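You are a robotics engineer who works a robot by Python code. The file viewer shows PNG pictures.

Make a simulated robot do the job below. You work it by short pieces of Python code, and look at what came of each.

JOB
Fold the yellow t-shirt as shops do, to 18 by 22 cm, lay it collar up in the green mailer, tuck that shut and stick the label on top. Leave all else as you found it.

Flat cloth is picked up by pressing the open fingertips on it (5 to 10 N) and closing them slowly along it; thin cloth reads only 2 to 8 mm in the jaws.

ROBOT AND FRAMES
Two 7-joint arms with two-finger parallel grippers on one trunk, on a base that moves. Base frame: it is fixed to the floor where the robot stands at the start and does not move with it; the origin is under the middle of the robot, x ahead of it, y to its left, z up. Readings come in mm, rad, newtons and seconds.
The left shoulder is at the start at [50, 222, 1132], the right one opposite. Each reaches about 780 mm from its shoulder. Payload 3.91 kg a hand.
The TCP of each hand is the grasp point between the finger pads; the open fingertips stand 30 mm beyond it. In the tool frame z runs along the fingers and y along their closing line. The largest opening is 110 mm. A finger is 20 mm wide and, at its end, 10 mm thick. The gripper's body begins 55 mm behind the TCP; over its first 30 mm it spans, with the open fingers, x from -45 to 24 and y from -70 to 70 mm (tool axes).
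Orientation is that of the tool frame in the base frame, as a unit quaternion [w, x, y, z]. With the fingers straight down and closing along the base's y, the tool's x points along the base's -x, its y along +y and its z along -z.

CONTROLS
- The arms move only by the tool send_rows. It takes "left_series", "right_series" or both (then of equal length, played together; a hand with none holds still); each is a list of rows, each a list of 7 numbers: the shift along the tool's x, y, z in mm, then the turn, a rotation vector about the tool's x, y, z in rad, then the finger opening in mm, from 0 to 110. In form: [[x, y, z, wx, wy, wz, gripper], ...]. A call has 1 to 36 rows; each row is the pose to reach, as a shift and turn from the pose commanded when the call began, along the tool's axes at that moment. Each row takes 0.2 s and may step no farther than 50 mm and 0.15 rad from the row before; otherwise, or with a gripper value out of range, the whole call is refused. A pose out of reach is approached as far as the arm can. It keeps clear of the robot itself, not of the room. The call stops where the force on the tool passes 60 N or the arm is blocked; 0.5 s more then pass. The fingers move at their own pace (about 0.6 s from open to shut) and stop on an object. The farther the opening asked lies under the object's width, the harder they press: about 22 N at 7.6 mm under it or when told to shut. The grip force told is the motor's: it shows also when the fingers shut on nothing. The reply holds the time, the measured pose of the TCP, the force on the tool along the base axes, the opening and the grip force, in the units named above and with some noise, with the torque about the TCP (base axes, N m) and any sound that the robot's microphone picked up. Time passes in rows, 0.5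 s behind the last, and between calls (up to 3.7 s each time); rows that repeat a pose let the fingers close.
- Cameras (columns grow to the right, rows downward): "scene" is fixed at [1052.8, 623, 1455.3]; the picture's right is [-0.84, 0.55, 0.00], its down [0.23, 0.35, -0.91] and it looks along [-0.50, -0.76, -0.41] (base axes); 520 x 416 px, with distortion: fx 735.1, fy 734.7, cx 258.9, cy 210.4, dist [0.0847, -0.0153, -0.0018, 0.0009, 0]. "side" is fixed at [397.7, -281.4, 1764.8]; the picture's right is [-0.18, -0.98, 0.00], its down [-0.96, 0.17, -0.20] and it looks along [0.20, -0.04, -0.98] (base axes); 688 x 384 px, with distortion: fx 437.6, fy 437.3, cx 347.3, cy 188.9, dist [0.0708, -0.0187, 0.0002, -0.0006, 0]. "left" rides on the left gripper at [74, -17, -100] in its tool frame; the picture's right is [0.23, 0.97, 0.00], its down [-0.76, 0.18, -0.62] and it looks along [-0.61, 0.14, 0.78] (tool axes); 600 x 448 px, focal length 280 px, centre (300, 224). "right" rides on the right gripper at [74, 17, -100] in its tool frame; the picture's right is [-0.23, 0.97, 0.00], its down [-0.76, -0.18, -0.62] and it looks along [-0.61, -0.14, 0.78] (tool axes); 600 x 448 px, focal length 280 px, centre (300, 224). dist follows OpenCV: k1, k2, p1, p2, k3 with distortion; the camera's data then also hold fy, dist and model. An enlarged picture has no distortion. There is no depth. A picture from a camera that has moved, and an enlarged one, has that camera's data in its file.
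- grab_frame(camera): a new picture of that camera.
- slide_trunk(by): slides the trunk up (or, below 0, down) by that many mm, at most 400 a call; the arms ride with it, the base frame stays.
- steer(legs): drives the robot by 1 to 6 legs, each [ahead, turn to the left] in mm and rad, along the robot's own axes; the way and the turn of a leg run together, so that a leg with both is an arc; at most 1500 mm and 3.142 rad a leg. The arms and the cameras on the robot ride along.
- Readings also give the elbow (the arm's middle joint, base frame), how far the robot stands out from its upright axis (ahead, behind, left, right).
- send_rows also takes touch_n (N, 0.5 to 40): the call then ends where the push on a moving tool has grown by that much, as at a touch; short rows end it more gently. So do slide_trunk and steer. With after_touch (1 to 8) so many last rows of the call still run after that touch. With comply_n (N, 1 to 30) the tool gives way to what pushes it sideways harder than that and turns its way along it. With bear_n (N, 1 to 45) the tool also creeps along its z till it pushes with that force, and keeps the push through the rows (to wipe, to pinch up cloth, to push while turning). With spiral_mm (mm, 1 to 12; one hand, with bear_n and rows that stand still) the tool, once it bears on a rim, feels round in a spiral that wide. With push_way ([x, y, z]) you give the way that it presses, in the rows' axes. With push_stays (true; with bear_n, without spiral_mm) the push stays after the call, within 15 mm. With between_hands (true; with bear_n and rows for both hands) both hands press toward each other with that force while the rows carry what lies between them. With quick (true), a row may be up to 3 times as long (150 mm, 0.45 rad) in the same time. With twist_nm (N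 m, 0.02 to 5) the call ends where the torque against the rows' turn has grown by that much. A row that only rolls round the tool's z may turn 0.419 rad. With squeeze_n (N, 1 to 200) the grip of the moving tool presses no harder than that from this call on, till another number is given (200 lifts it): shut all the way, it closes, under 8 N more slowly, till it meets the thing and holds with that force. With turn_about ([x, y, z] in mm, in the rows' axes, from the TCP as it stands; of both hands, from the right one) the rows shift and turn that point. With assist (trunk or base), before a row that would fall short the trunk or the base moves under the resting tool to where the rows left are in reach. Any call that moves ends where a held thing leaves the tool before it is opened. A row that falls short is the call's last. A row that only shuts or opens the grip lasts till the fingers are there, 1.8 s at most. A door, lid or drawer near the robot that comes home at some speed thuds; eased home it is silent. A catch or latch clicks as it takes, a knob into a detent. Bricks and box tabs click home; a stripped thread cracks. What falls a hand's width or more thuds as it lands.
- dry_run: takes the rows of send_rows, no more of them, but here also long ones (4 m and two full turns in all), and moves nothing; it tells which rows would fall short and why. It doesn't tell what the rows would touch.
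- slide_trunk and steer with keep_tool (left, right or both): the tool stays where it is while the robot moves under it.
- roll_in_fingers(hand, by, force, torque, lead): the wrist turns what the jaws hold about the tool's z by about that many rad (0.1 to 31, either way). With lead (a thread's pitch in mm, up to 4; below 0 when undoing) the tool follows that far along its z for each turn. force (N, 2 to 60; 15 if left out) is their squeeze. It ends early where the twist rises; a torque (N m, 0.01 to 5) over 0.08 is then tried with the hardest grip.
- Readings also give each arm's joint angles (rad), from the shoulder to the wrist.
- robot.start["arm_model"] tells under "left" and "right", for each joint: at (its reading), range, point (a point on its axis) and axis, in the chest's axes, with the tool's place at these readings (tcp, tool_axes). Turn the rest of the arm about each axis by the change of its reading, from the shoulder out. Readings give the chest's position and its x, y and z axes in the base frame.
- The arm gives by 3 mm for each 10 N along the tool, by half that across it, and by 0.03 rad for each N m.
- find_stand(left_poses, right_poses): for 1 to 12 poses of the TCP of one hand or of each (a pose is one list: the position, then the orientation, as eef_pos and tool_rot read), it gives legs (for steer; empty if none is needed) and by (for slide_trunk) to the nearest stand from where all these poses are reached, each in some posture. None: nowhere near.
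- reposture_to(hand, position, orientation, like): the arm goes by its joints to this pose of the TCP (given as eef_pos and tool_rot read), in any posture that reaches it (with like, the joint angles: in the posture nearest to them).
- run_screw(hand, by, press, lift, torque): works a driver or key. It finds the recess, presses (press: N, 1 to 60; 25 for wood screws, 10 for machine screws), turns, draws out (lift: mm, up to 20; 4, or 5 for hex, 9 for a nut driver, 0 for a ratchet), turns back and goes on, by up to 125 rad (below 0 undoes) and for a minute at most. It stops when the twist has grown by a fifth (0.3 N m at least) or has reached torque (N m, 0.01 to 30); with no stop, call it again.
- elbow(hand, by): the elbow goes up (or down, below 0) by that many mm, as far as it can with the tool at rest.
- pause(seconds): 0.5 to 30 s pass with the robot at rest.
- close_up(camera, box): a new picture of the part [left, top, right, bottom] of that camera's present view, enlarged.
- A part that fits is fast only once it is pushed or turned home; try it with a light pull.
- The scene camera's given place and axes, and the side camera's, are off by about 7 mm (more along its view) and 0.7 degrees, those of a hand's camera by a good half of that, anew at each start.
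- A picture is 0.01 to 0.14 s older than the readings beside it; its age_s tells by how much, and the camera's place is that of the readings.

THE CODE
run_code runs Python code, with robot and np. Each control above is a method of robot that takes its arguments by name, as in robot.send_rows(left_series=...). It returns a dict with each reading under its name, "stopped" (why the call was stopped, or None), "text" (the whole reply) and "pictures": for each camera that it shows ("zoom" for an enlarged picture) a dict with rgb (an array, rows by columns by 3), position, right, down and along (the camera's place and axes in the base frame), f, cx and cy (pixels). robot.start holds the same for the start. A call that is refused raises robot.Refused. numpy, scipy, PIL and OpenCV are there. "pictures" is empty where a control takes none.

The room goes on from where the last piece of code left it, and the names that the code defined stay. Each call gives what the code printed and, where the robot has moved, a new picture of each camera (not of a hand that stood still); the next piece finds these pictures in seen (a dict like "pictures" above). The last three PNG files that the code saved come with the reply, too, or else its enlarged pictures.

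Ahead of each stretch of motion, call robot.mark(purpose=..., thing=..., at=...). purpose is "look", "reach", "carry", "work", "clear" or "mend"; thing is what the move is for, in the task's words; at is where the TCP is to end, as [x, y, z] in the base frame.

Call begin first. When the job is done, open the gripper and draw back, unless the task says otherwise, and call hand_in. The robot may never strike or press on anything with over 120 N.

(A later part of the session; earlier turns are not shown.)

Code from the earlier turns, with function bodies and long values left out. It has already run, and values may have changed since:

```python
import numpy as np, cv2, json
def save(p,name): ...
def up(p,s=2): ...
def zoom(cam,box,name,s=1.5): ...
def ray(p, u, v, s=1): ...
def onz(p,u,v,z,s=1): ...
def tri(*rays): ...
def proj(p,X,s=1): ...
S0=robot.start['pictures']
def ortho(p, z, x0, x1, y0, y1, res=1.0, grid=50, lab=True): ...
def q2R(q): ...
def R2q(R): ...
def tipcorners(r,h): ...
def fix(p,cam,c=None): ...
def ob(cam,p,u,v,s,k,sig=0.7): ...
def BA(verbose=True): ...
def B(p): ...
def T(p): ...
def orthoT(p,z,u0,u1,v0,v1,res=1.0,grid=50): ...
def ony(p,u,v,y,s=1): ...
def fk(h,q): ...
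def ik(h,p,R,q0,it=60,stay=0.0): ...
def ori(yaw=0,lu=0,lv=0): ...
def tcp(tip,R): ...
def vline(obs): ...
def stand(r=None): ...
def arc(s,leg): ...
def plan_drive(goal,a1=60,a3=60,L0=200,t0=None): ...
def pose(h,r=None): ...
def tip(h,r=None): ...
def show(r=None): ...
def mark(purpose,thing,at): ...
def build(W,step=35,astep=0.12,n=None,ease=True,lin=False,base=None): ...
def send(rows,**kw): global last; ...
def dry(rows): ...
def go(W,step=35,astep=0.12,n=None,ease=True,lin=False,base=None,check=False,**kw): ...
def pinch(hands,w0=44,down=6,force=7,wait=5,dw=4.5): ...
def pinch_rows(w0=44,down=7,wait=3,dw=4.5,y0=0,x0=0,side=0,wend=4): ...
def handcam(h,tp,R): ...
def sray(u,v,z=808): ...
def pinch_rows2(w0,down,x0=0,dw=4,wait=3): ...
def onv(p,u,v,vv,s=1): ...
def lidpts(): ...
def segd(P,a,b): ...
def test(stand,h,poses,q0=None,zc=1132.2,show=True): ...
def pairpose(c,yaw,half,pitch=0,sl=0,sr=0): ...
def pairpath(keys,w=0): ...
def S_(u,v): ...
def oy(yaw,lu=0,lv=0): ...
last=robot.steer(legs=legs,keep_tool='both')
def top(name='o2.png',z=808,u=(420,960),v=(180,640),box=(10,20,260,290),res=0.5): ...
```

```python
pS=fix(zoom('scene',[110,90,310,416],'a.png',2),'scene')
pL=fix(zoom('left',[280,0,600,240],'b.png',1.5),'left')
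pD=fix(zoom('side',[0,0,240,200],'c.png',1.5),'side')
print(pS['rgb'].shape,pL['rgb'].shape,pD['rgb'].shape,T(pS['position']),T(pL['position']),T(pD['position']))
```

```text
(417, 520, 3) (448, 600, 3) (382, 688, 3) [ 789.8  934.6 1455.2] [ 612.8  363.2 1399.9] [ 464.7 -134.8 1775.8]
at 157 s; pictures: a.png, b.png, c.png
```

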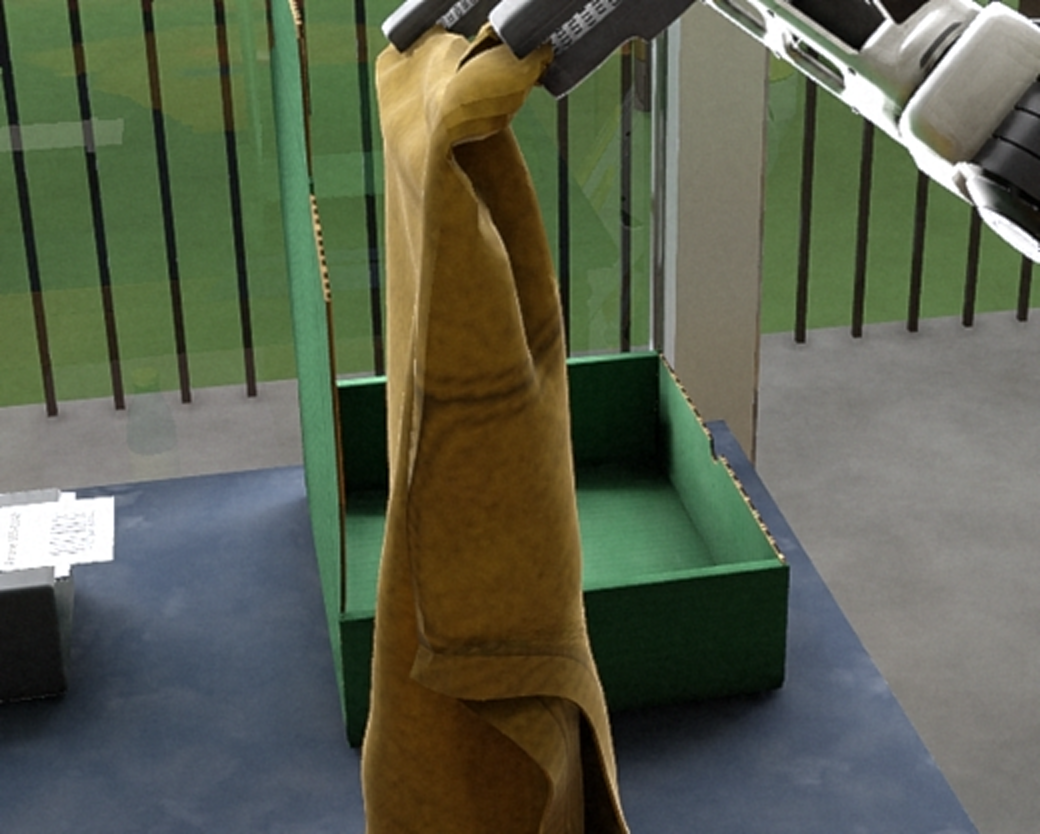

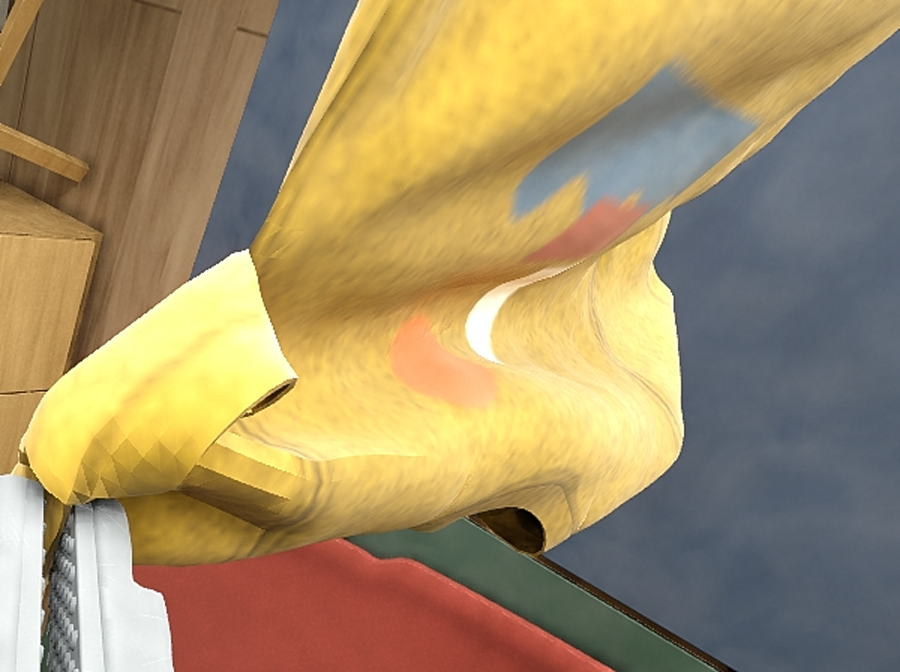

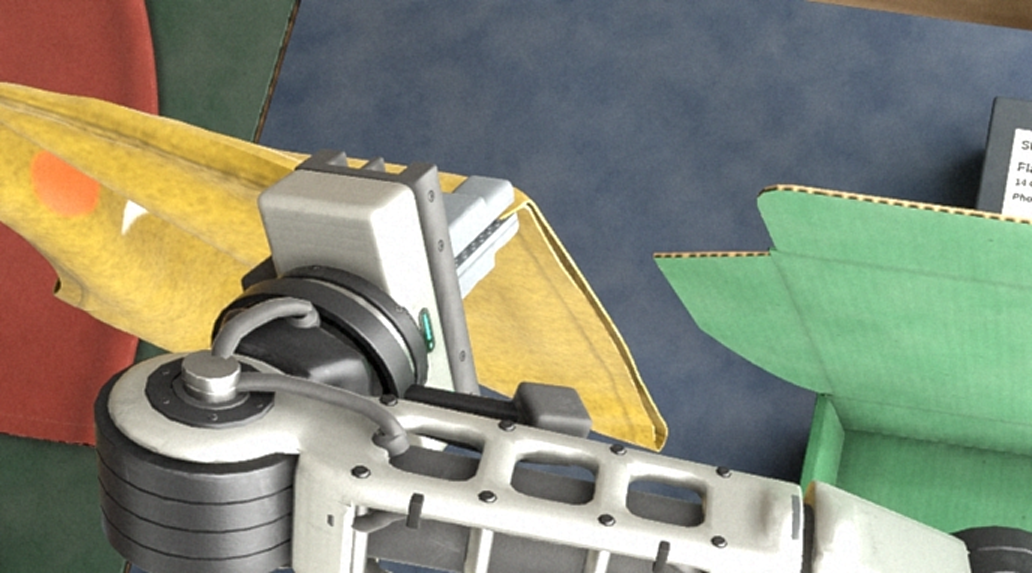

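```python
im=orthoT(fix(S0['side'],'side'),804,400,1120,40,640,0.8);save(im,'a.png')
for nm,px,z in [('armpit',(667,213),900),('c1',(655,262),880),('c2',(672,295),840),('c3',(682,440),815),('c3b',(682,440),850),('sh',(545,550),930),('neck',(545,550),1000),('sail',(475,330),1060),('sun',(440,365),1120)]:
    print(nm,T(onz(pL,*px,z,1.5)).round())
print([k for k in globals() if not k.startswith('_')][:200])
```

```text
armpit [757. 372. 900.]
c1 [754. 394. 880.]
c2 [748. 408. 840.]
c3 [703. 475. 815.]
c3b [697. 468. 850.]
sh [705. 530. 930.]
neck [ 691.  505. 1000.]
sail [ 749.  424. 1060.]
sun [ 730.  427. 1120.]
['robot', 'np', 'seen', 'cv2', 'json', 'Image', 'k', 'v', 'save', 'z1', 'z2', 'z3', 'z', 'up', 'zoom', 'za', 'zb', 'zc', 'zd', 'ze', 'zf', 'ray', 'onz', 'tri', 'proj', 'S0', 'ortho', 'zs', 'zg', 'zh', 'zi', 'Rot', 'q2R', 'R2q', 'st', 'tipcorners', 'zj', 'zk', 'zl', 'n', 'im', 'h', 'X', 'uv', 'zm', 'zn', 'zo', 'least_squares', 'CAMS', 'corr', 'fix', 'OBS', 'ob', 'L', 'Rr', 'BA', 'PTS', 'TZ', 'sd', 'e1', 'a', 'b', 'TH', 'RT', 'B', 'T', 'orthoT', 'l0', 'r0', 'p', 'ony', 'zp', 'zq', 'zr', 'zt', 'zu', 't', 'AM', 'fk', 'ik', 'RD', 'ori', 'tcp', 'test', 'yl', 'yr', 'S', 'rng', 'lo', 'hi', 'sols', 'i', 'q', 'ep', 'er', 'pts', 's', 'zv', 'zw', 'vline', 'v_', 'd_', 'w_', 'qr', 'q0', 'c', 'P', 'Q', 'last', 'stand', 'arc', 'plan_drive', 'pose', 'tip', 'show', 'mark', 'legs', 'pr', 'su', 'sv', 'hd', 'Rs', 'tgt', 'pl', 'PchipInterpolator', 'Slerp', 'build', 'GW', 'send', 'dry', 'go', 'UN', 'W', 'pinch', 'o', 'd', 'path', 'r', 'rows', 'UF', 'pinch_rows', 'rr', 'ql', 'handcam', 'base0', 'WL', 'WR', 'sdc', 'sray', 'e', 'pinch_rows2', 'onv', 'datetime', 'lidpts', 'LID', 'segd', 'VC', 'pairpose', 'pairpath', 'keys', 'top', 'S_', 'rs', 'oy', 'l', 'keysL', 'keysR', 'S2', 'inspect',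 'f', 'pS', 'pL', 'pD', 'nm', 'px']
at 157 s; pictures: a.png
```

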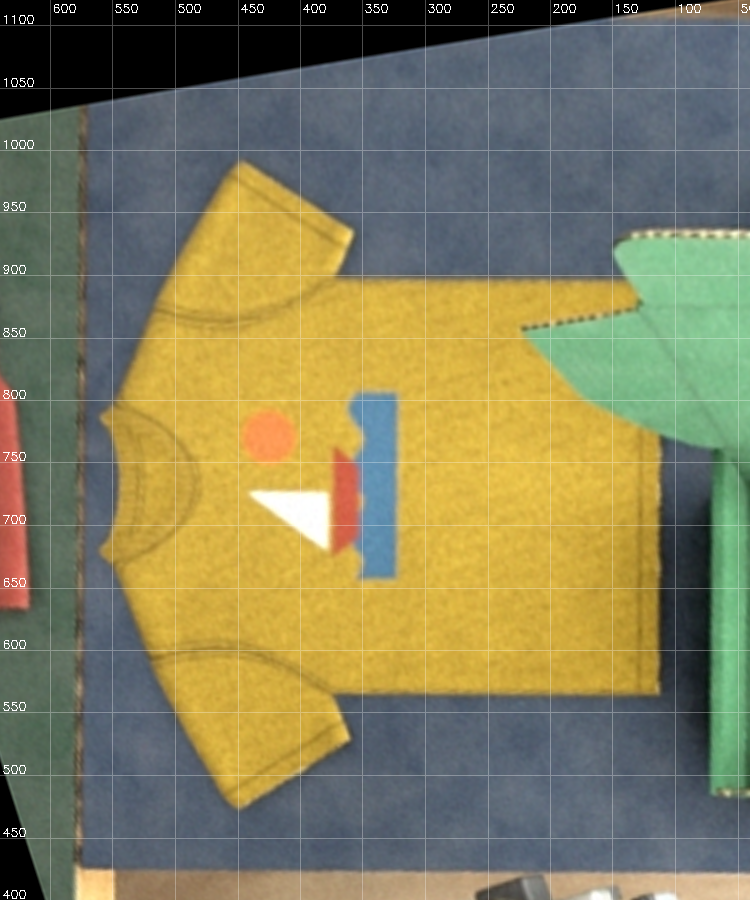

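```python
leg=[-115,-np.radians(14.76)]
S3=arc(stand(),leg);print(S3)
pR=fix(robot.grab_frame(camera='right')['pictures']['right'],'right')
X,e=tri(ray(pR,872,30,1.5),ray(pD,662,442,1.5));print('hem low corner',T(X),e)
ql=test(S3,'left',[(tip('left'),pose('left')[1]),((830,460,1315),ori(90,-58)),((700,452,1200),ori(90,-50)),((520,445,1050),ori(90,-35)),((430,442,960),ori(90,-10)),((500,442,930),ori(90,10)),((598,442,830),ori(90,25))])
qr=test(S3,'right',[(tip('right'),pose('right')[1]),((830,164,1237),ori(90,-55)),((700,156,1122),ori(90,-50)),((520,148,972),ori(90,-35)),((430,144,882),ori(90,-10)),((470,144,865),ori(90,10)),((522,144,826),ori(90,25))])
print()
test(S3,'left',[((700,440,880),ori(90,-10)),((775,440,803),ori(90,-20)),((630,440,950),ori(90,-30)),((490,440,830),ori(90,-30))],ql)
test(S3,'right',[((600,144,880),ori(90,0)),((695,144,803),ori(90,0)),((630,144,880),ori(90,-20)),((560,144,830),ori(90,-30))],qr)
```

```text
(np.float64(136.8846283049991), np.float64(280.8663395753142), np.float64(0.00011231603190777319))
hem low corner [663.8 133.3 960.2] [0.6, 0.6]
left [ 703.5  440.2 1308.7] err 0 0.00 [2.46, 0.55, -1.8, 1.43, -1.55, 1.33, -0.69] elbow [ 356.6  642.5 1334. ] lid clr 466
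left (830, 460, 1315) err 0 0.00 [2.25, 0.34, -1.81, 0.87, -1.6, 1.1, -0.99] elbow [ 413.3  583.9 1308.7] lid clr 437
left (700, 452, 1200) err 0 0.00 [2.37, 0.7, -1.9, 1.75, -1.7, 1.21, -0.49] elbow [ 359.5  680.1 1299. ] lid clr 413
left (520, 445, 1050) err 0 0.00 [2.38, 0.89, -1.96, 2.45, -1.67, 1.33, -0.03] elbow [ 330.6  723.6 1272.5] lid clr 445
left (430, 442, 960) err 6 0.03 [2.16, 0.87, -1.96, 2.47, -1.43, 1.33, -0.04] elbow [ 362.7  717.7 1241.5] lid clr 424
left (500, 442, 930) err 0 0.00 [1.98, 0.73, -2.01, 1.97, -1.19, 1.39, -0.46] elbow [ 404.8  688.5 1216.5] lid clr 339
left (598, 442, 830) err 0 0.00 [1.61, 0.38, -2.04, 1.12, -1.06, 1.53, -0.95] elbow [ 470.3  596.  1134.1] lid clr 284
right [ 701.6  144.6 1228.6] err 0 0.00 [2.14, 0.6, -1.53, 1.64, 1.32, -1.46, -0.53] elbow [ 402.4  -93.9 1271.1] lid clr 232
right (830, 164, 1237) err 0 0.00 [2.03, 0.31, -1.56, 1.04, 1.22, -1.21, -0.78] elbow [ 446.3  -13.3 1260.6] lid clr 164
right (700, 156, 1122) err 0 0.00 [1.98, 0.65, -1.63, 1.86, 1.12, -1.36, -0.3] elbow [ 415.  -106.2 1231. ] lid clr 198
right (520, 148, 972) err 2 0.01 [1.83, 0.78, -1.73, 2.47, 1.11, -1.53, 0.15] elbow [ 405.3 -137.  1187.1] lid clr 284
right (430, 144, 882) err 3 0.01 [1.65, 0.79, -1.8, 2.47, 1.3, -1.44, 0.14] elbow [ 410.4 -138.5 1144.6] lid clr 279
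right (470, 144, 865) err 0 0.00 [1.61, 0.73, -1.79, 2.06, 1.67, -1.43, -0.27] elbow [ 421.2 -125.9 1136.3] lid clr 183
right (522, 144, 826) err 0 0.00 [1.49, 0.55, -1.81, 1.53, 1.87, -1.54, -0.62] elbow [ 450.2  -79.  1106. ] lid clr 78

left (700, 440, 880) err 0 0.00 [1.81, 0.46, -2.08, 1.36, -1.4, 1.11, -0.73] elbow [ 455.4  620.7 1187. ] lid clr 288
left (775, 440, 803) err 0 0.00 [1.59, 0.32, -2.11, 1.02, -1.52, 0.86, -0.8] elbow [ 475.2  579.2 1126.3] lid clr 281
left (630, 440, 950) err 0 0.00 [2.13, 0.68, -2.21, 2.05, -1.86, 1.02, -0.13] elbow [ 397.9  677.4 1250.5] lid clr 346
left (490, 440, 830) err 0 0.00 [1.83, 0.67, -2.39, 2.47, -2.53, 1.21, 0.51] elbow [ 424.9  676.1 1180.8] lid clr 436
right (600, 144, 880) err 0 0.00 [1.66, 0.6, -1.79, 1.67, 1.62, -1.39, -0.51] elbow [ 443.1  -93.2 1149.7] lid clr 93
right (695, 144, 803) err 0 0.00 [1.47, 0.34, -1.8, 1.05, 1.62, -1.3, -0.86] elbow [ 472.1  -22.6 1100.1] lid clr 4
right (630, 144, 880) err 0 0.00 [1.7, 0.66, -1.88, 1.87, 1.25, -1.21, -0.27] elbow [ 433.  -108.1 1157.4] lid clr 137
right (560, 144, 830) err 0 0.00 [1.59, 0.72, -2.03, 2.21, 0.75, -1.25, 0.16] elbow [ 423.3 -123.2 1127. ] lid clr 241
at 157 s; pictures: none, as the robot has not moved
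```

```python
mark('carry','yellow t-shirt',(650,452,1168))
last=robot.steer(legs=[[float(leg[0]),float(leg[1])]],keep_tool='both');show()
def LR(u,v,z,lu,w=0): return ((u,v,z),ori(90,lu),w),((u-1,v-297,z-80),ori(90,lu),w)
ks=[LR(770,456,1318,-56),LR(832,460,1310,-60),LR(815,460,1285,-58),LR(740,456,1235,-54),LR(650,452,1168,-48)]
W={'left':[k[0] for k in ks],'right':[k[1] for k in ks]}
r=go(W,step=22,check=True)
```

```text
t 160.3 stopped None stand [130.8 280.6  -0.1] chest z 1132.8
  left tip [ 704.4  438.9 1308.7] z [0.78, -0.0, -0.62] x [-0.0, -1.0, 0.0] w 4.1 gf 21.5 F [ 0.4 -2.  -1.2] elbow [ 356.7  641.1 1336. ] q [2.45, 0.53, -1.81, 1.4, -1.54, 1.32, -0.7]
  right tip [ 701.7  143.5 1228.4] z [0.77, 0.0, -0.64] x [-0.0, -1.0, -0.0] w 3.8 gf 22.2 F [ 3.  -0.7 -0.5] elbow [ 397.5  -91.6 1272. ] q [2.14, 0.61, -1.54, 1.63, 1.32, -1.44, -0.53]
   ['stops so far: 1']
rows 19
DRY every row is in reach
at 161 s; pictures: scene, side
```

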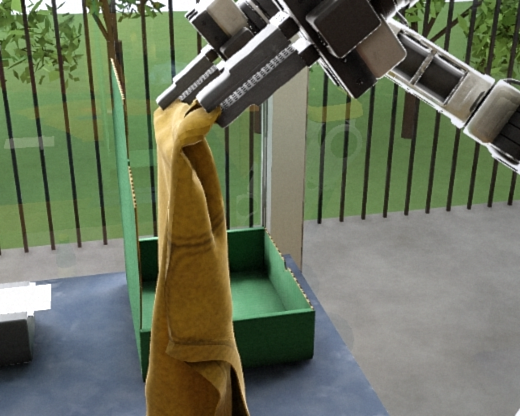

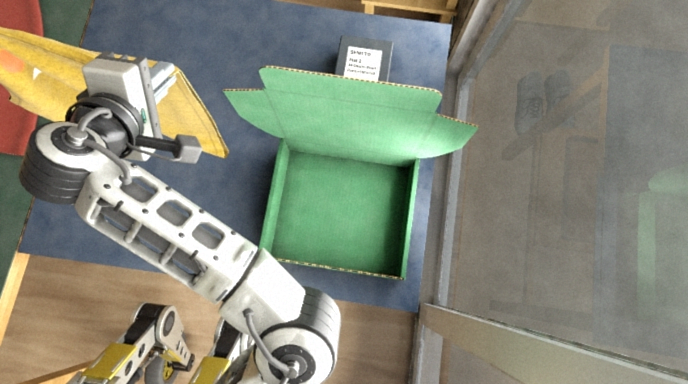

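```python
go(W,step=22)
pL=fix(zoom('left',[0,0,600,448],'a.png',1.5),'left')
pS=fix(zoom('scene',[0,60,440,416],'b.png',1.8),'scene')
pD=fix(zoom('side',[0,0,300,200],'c.png',1.5),'side')
```

```text
rows 19
t 165.3 stopped None stand [130.8 280.6  -0.1] chest z 1131.9
  left tip [ 650.1  452.4 1167.6] z [0.74, 0.0, -0.67] x [-0.0, -1.0, -0.0] w 4.1 gf 22.1 F [-1.7 -1.1 -0.2] elbow [ 341.3  701.3 1295. ] q [2.4, 0.77, -1.92, 1.97, -1.72, 1.25, -0.35]
  right tip [ 648.5  154.5 1087.8] z [0.75, -0.0, -0.67] x [-0.0, -1.0, 0.0] w 3.8 gf 22.2 F [ 5.1 -1.1  0.9] elbow [ 400.  -120.3 1223. ] q [1.98, 0.73, -1.66, 2.08, 1.1, -1.41, -0.17]
   ["left joints allow a turn about the tool's z of: [2.618, -3.316]", "right joints allow a turn about the tool's z of: [3.665, -2.967]", 'stops so far: 1']
at 167 s; pictures: scene, right, left, side, a.png, b.png, c.png
```

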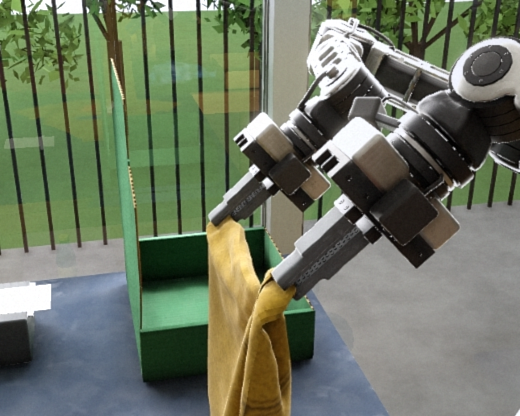

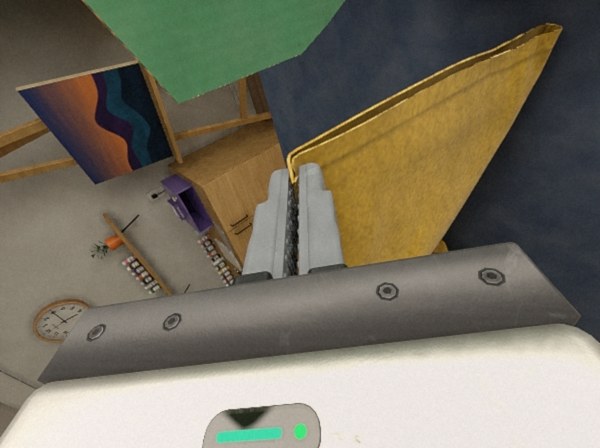

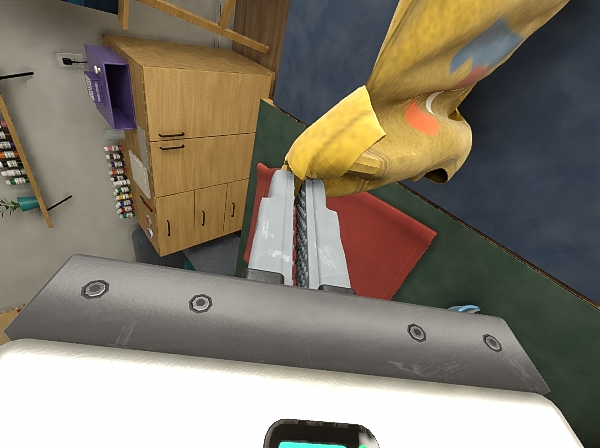

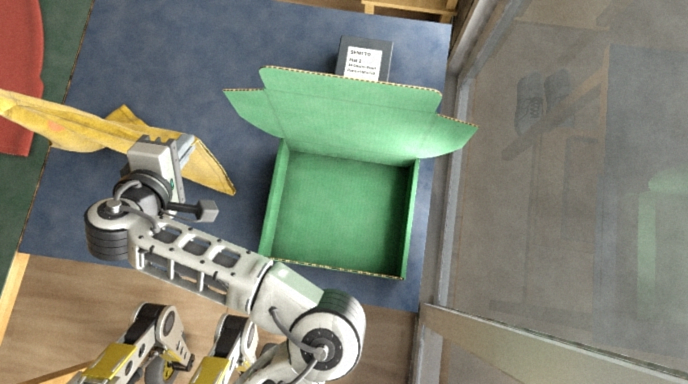

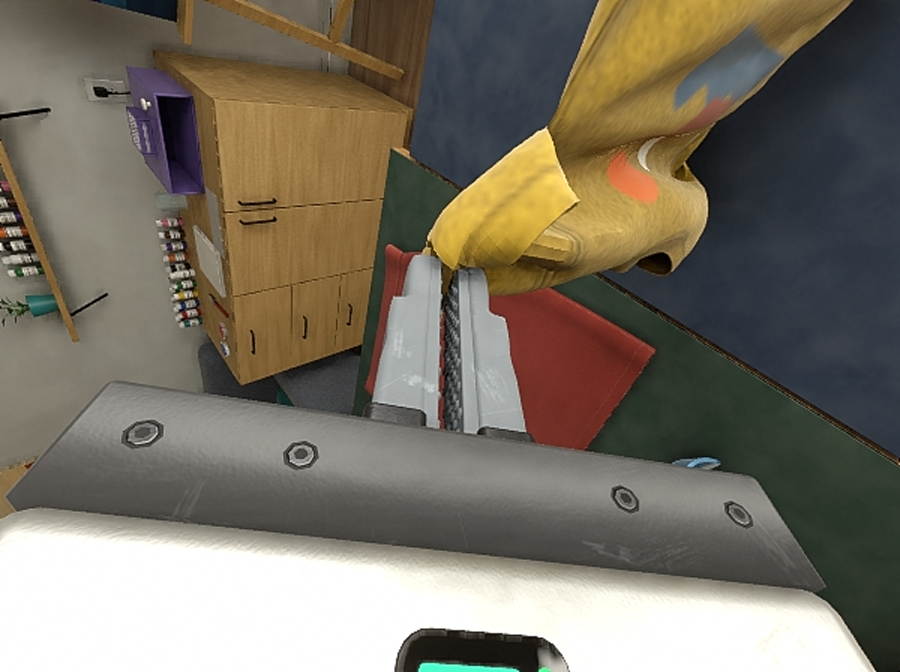

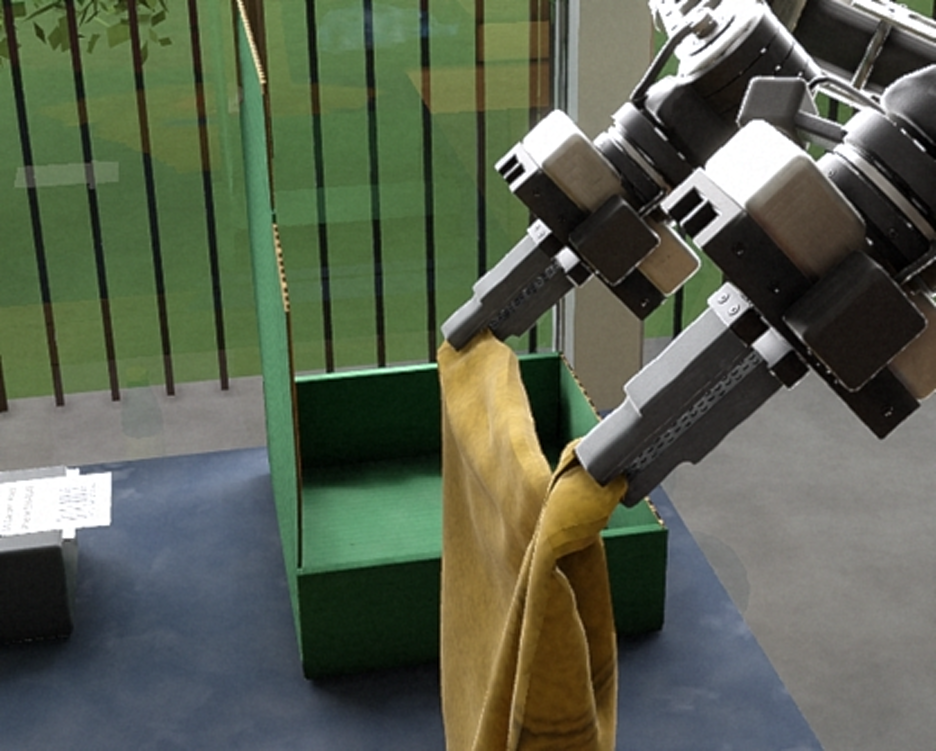

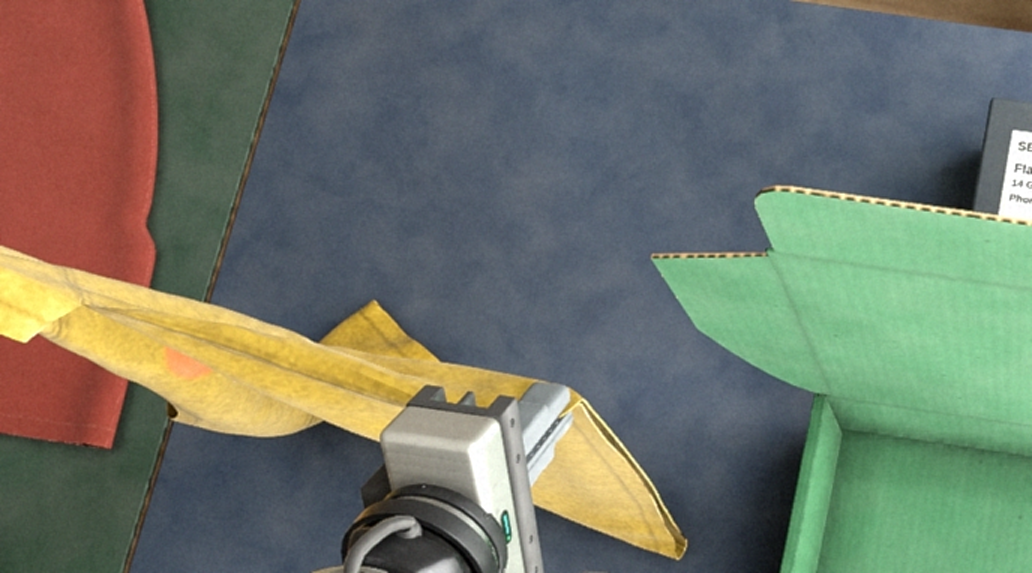

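```python
print('tip',T(onz(pD,375,300,803,1.5)))
for z in (803,830,860): print(z,T(onz(pD,682,555,z,1.5)))
pR=fix(zoom('right',[380,0,600,200],'a.png',1.5),'right')
pR0=fix(robot.grab_frame(camera='right')['pictures']['right'],'right')
X,e=tri(ray(pR0,558,27,1),ray(pD,682,555,1.5));print('hem low corner',T(X),e)
for z in (803,830,860): print(z,T(onz(pR0,558,27,z,1)))
pL=fix(zoom('left',[340,0,600,200],'b.png',1.5),'left')
pD=fix(zoom('side',[30,70,260,230],'c.png',1.5),'side')
```

```text
tip [787.3 439.5 803. ]
803 [615.5 149.2 803. ]
830 [611.4 141.3 830. ]
860 [606.7 132.6 860. ]
hem low corner [612.5 141.9 830.6] [1.4, 1.4]
803 [619.7 147.8 803. ]
830 [613.8 142.8 830. ]
860 [607.2 137.2 860. ]
at 167 s; pictures: a.png, b.png, c.png
```

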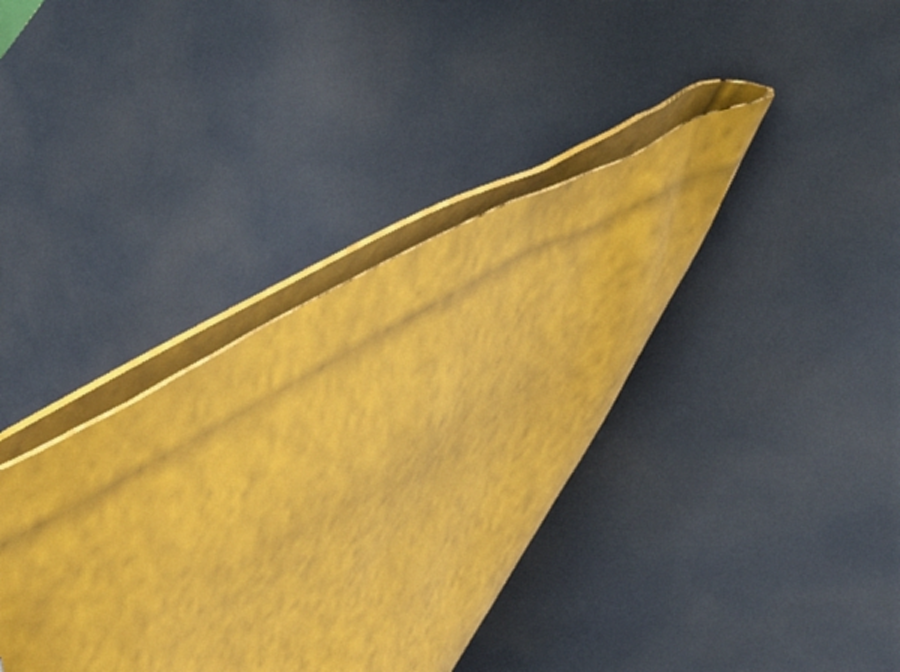

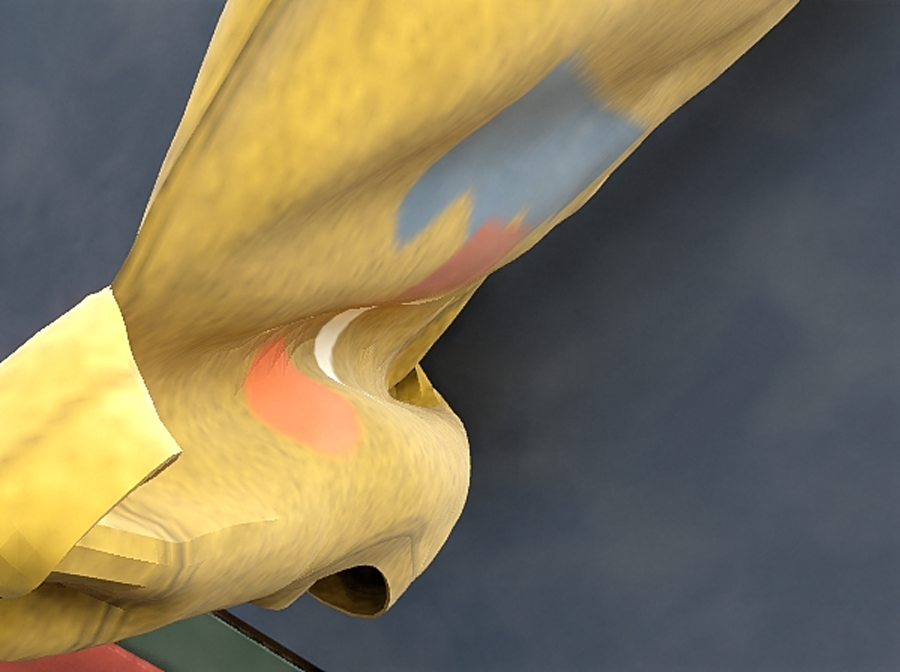

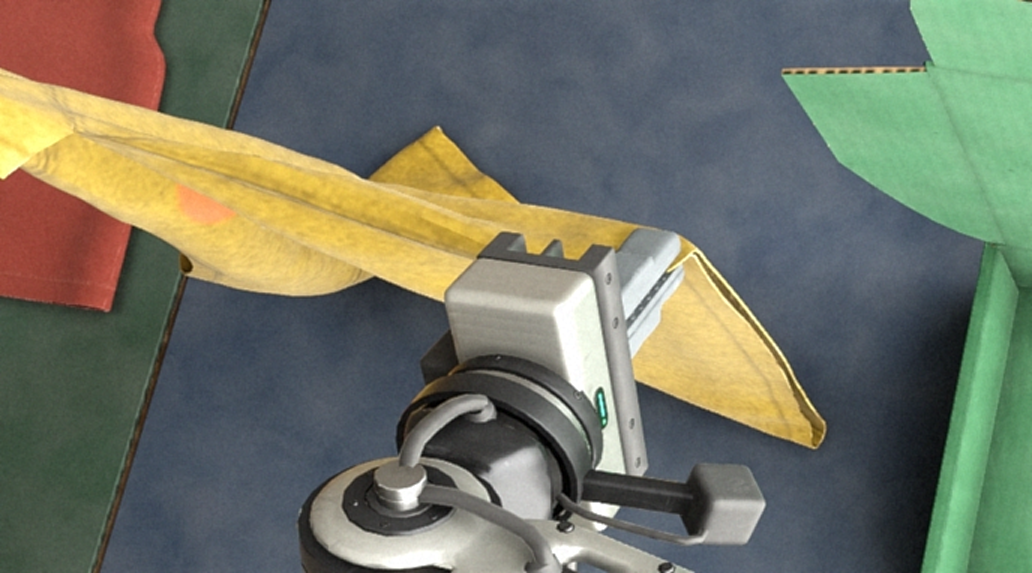

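```python
for px in [(440,350),(441,450),(441,550),(441,650),(442,745)]: print(px,onv(pS,*px,145,1.8).round())
for px in [(295,182),(288,160),(300,149),(350,125),(400,100),(450,75),(500,50),(530,35),(555,25)]:
    o,d=ray(pR0,*px);o=T(o);d=T(d)
    print(px,[(o+d*(vv-o[1])/d[1]).round().tolist() for vv in(135,141,147)])
pR=fix(zoom('right',[240,120,360,210],'a.png',1.5),'right')
pD2=fix(zoom('side',[170,120,250,200],'b.png',1.5),'side')
```

```text
(440, 350) [ 656.  145. 1083.]
(441, 450) [ 657.  145. 1019.]
(441, 550) [658. 145. 951.]
(441, 650) [660. 145. 879.]
(442, 745) [661. 145. 806.]
(295, 182) [[623.0, 135.0, 1108.0], [632.0, 141.0, 1102.0], [642.0, 147.0, 1096.0]]
(288, 160) [[642.0, 135.0, 1096.0], [653.0, 141.0, 1089.0], [664.0, 147.0, 1082.0]]
(300, 149) [[645.0, 135.0, 1086.0], [656.0, 141.0, 1077.0], [668.0, 147.0, 1069.0]]
(350, 125) [[639.0, 135.0, 1055.0], [650.0, 141.0, 1043.0], [661.0, 147.0, 1031.0]]
(400, 100) [[634.0, 135.0, 1019.0], [645.0, 141.0, 1003.0], [655.0, 147.0, 987.0]]
(450, 75) [[628.0, 135.0, 976.0], [638.0, 141.0, 955.0], [648.0, 147.0, 934.0]]
(500, 50) [[621.0, 135.0, 925.0], [630.0, 141.0, 898.0], [639.0, 147.0, 872.0]]
(530, 35) [[616.0, 135.0, 889.0], [624.0, 141.0, 858.0], [632.0, 147.0, 828.0]]
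(555, 25) [[608.0, 135.0, 864.0], [616.0, 141.0, 831.0], [623.0, 147.0, 798.0]]
at 167 s; pictures: a.png, b.png
```

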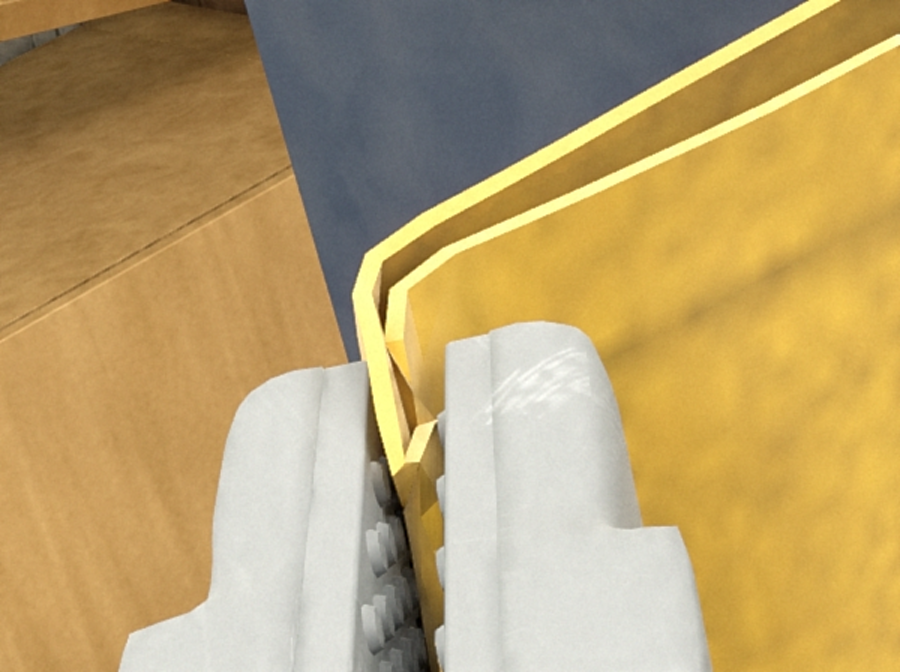

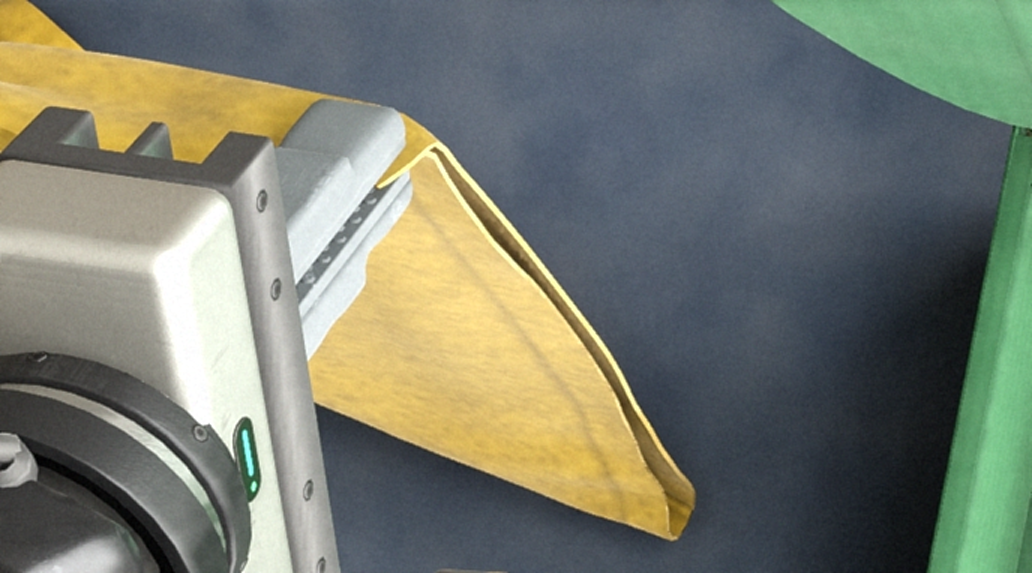

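```python
X,e=tri(ray(pL,385,612,1.5),ray(pD,190,274,1.5));print('neck',T(X),e)
X,e=tri(ray(pL,320,448,1.5),ray(pD,195,220,1.5));print('sun',T(X),e)
for px in [(437,127),(372,178),(518,202),(370,278),(320,294),(250,290),(200,279)]: print(px,[T(onz(pD,*px,z,1.5)).round().tolist() for z in (805,830,860,890)])
for px in [(470,470),(440,400),(415,365),(390,385),(480,280),(430,560),(385,612),(800,0),(640,140)]: print(px,[T(onz(pL,*px,z,1.5)).round().tolist() for z in (805,830,860,890)])
```

```text
neck [646.9 504.8 896.8] [1.0, 1.0]
sun [657.7 438.  999. ] [4.4, 4.4]
(437, 127) [[786.0, 439.0, 805.0], [777.0, 424.0, 830.0], [768.0, 406.0, 860.0], [758.0, 389.0, 890.0]]
(372, 178) [[745.0, 472.0, 805.0], [738.0, 456.0, 830.0], [729.0, 438.0, 860.0], [721.0, 419.0, 890.0]]
(518, 202) [[743.0, 374.0, 805.0], [736.0, 361.0, 830.0], [727.0, 345.0, 860.0], [719.0, 329.0, 890.0]]
(370, 278) [[679.0, 456.0, 805.0], [674.0, 441.0, 830.0], [667.0, 423.0, 860.0], [660.0, 404.0, 890.0]]
(320, 294) [[664.0, 485.0, 805.0], [659.0, 469.0, 830.0], [653.0, 450.0, 860.0], [647.0, 431.0, 890.0]]
(250, 290) [[660.0, 530.0, 805.0], [655.0, 513.0, 830.0], [649.0, 493.0, 860.0], [643.0, 472.0, 890.0]]
(200, 279) [[662.0, 564.0, 805.0], [657.0, 546.0, 830.0], [651.0, 524.0, 860.0], [645.0, 503.0, 890.0]]
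(470, 470) [[670.0, 468.0, 805.0], [665.0, 463.0, 830.0], [658.0, 457.0, 860.0], [651.0, 451.0, 890.0]]
(440, 400) [[696.0, 449.0, 805.0], [689.0, 445.0, 830.0], [681.0, 440.0, 860.0], [672.0, 435.0, 890.0]]
(415, 365) [[713.0, 440.0, 805.0], [705.0, 437.0, 830.0], [695.0, 433.0, 860.0], [686.0, 428.0, 890.0]]
(390, 385) [[718.0, 451.0, 805.0], [710.0, 447.0, 830.0], [700.0, 442.0, 860.0], [690.0, 437.0, 890.0]]
(480, 280) [[707.0, 404.0, 805.0], [699.0, 403.0, 830.0], [690.0, 401.0, 860.0], [681.0, 399.0, 890.0]]
(430, 560) [[664.0, 508.0, 805.0], [659.0, 500.0, 830.0], [652.0, 492.0, 860.0], [646.0, 483.0, 890.0]]
(385, 612) [[668.0, 537.0, 805.0], [663.0, 528.0, 830.0], [656.0, 518.0, 860.0], [649.0, 507.0, 890.0]]
(800, 0) [[663.0, 308.0, 805.0], [657.0, 311.0, 830.0], [651.0, 316.0, 860.0], [645.0, 320.0, 890.0]]
(640, 140) [[682.0, 350.0, 805.0], [676.0, 352.0, 830.0], [668.0, 353.0, 860.0], [660.0, 355.0, 890.0]]
at 167 s; pictures: none, as the robot has not moved
```

```python
mark('carry','yellow t-shirt',(560,436,1095))
W={'left':[((668,452,1174),ori(90,-49),0),((660,451,1166),ori(90,-48),0),((630,448,1150),ori(90,-46),0),((560,436,1095),ori(90,-38),0)],
   'right':[((728,164,1098),ori(90,-50),0),((714,162,1080),ori(90,-49),0),((660,157,1066),ori(90,-46),0),((565,143,1006),ori(90,-38),0)]}
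r=go(W,step=20,check=True)
if 'every row is in reach' in r['text']:
    go(W,step=20)
    pL=fix(zoom('left',[250,0,600,262],'b.png',1.5),'left')
    pR=fix(zoom('right',[250,0,600,262],'a.png',1.5),'right')
    pD=fix(zoom('side',[10,70,270,260],'c.png',1.5),'side')
```

```text
rows 16
DRY every row is in reach
rows 16
t 170.2 stopped None stand [130.8 280.6  -0.1] chest z 1132.7
  left tip [ 559.6  435.6 1095.3] z [0.61, 0.0, -0.79] x [0.0, -1.0, -0.0] w 4.1 gf 22.1 F [-0.8 -1.  -0.4] elbow [ 336.4  709.2 1289. ] q [2.4, 0.81, -1.92, 2.26, -1.62, 1.33, -0.14]
  right tip [ 564.9  143.6 1006.4] z [0.61, 0.0, -0.79] x [-0.0, -1.0, -0.01] w 3.6 gf 21.6 F [ 4.2 -0.3  1.1] elbow [ 389.8 -142.9 1197. ] q [1.88, 0.82, -1.7, 2.34, 1.13, -1.46, -0.01]
   ["left joints allow a turn about the tool's z of: [2.793, -3.142]", "right joints allow a turn about the tool's z of: [3.142, -3.142]", 'stops so far: 1']
at 171 s; pictures: scene, right, left, side, b.png, a.png, c.png
```

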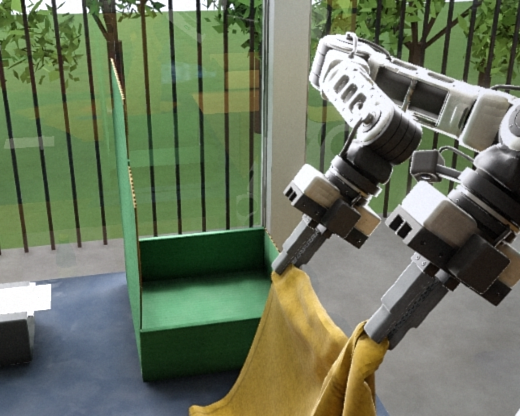

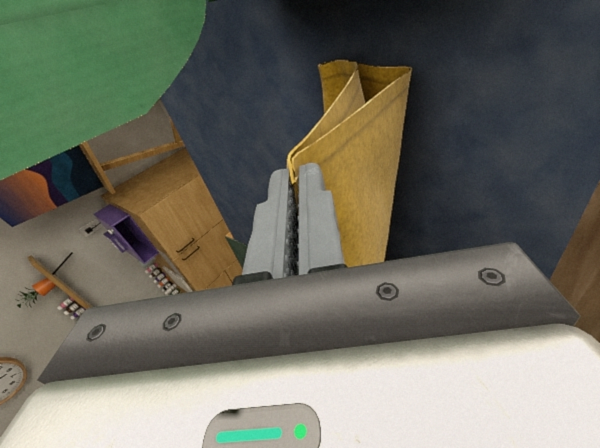

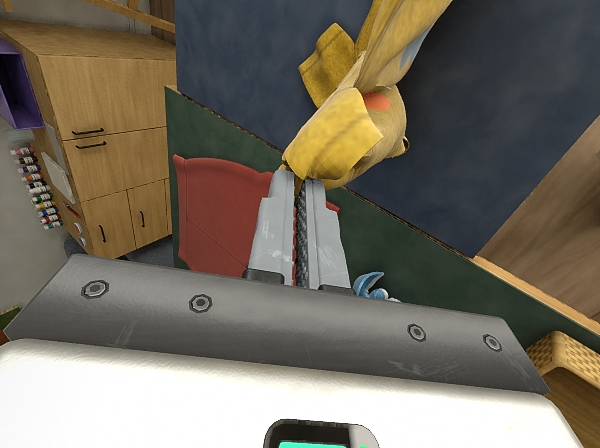

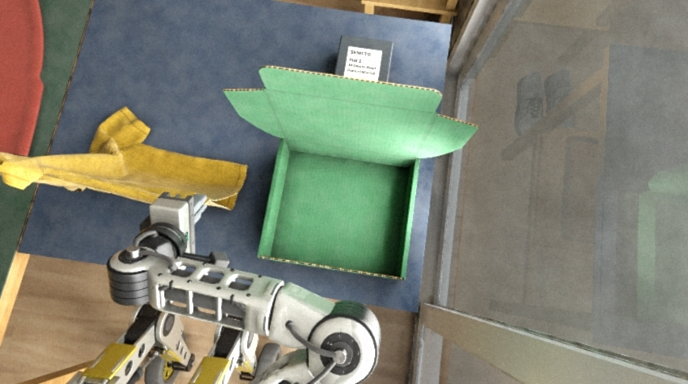

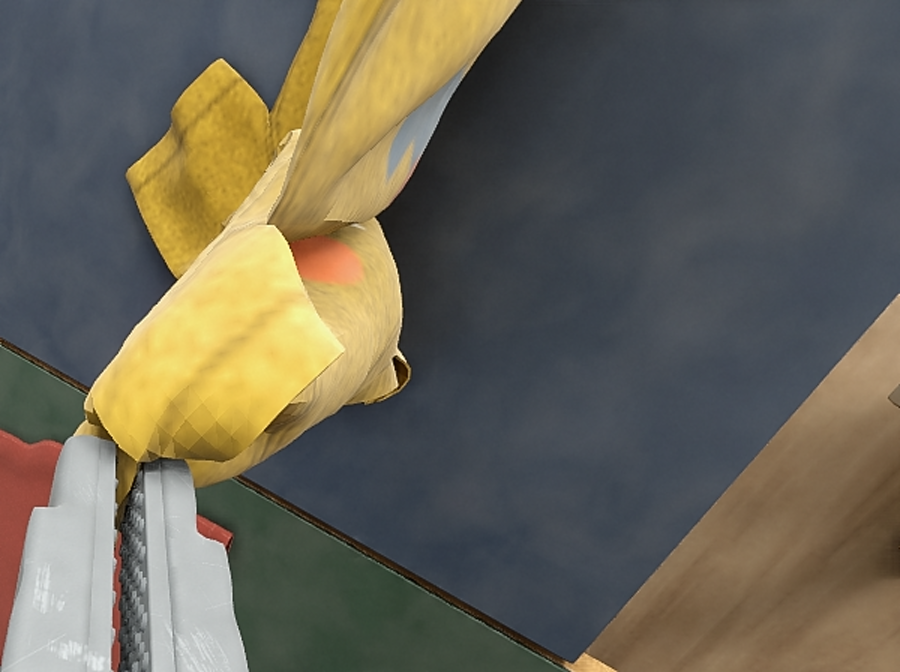

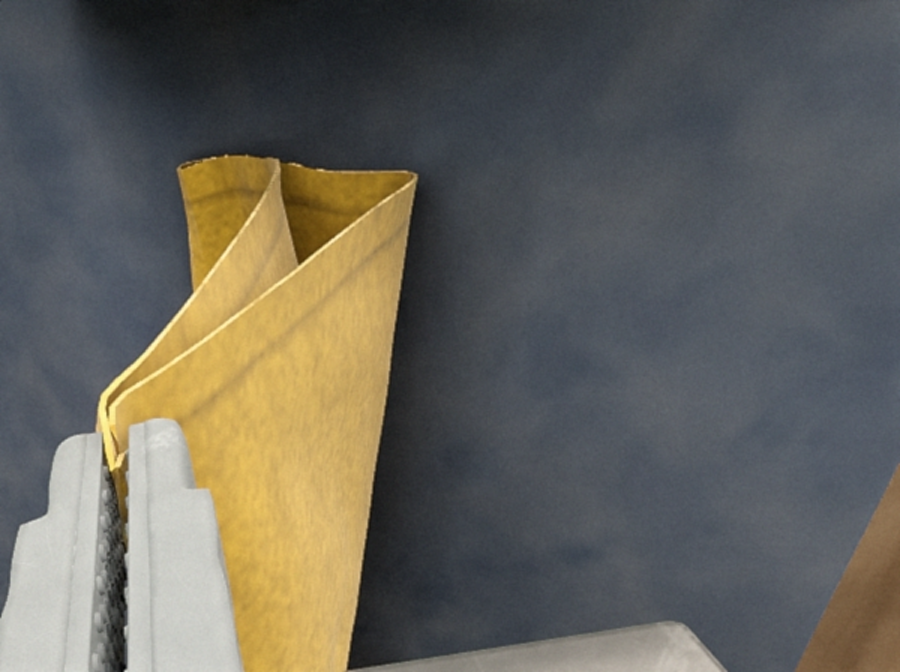

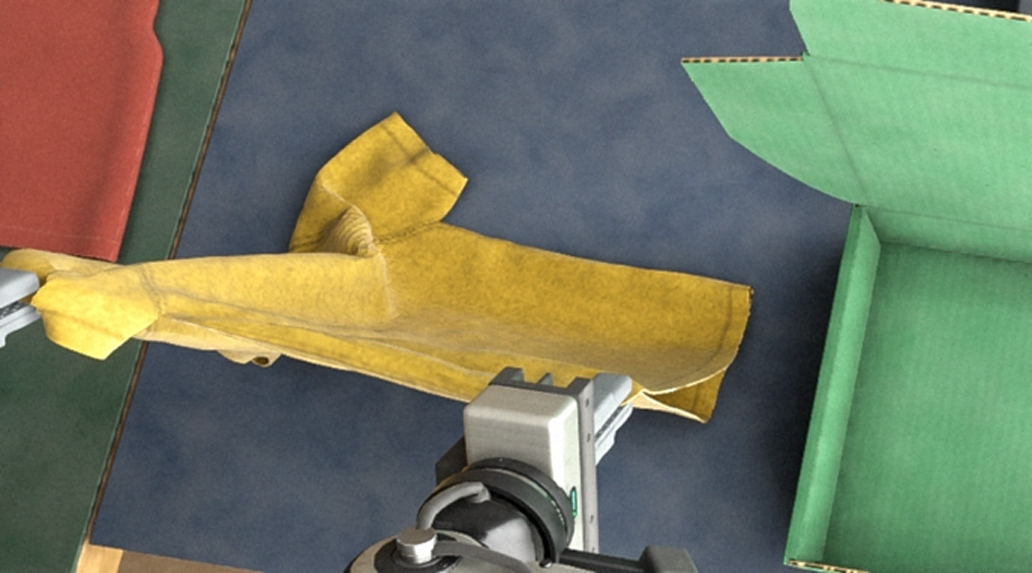

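```python
top('a.png',z=805,u=(500,850),v=(60,620),box=(10,70,270,260),res=0.55)
pD=fix(zoom('side',[50,90,170,210],'c.png',1.5),'side')
pL=fix(zoom('left',[280,10,430,190],'b.png',1.5),'left')
```

```text
at 171 s; pictures: a.png, c.png, b.png
```

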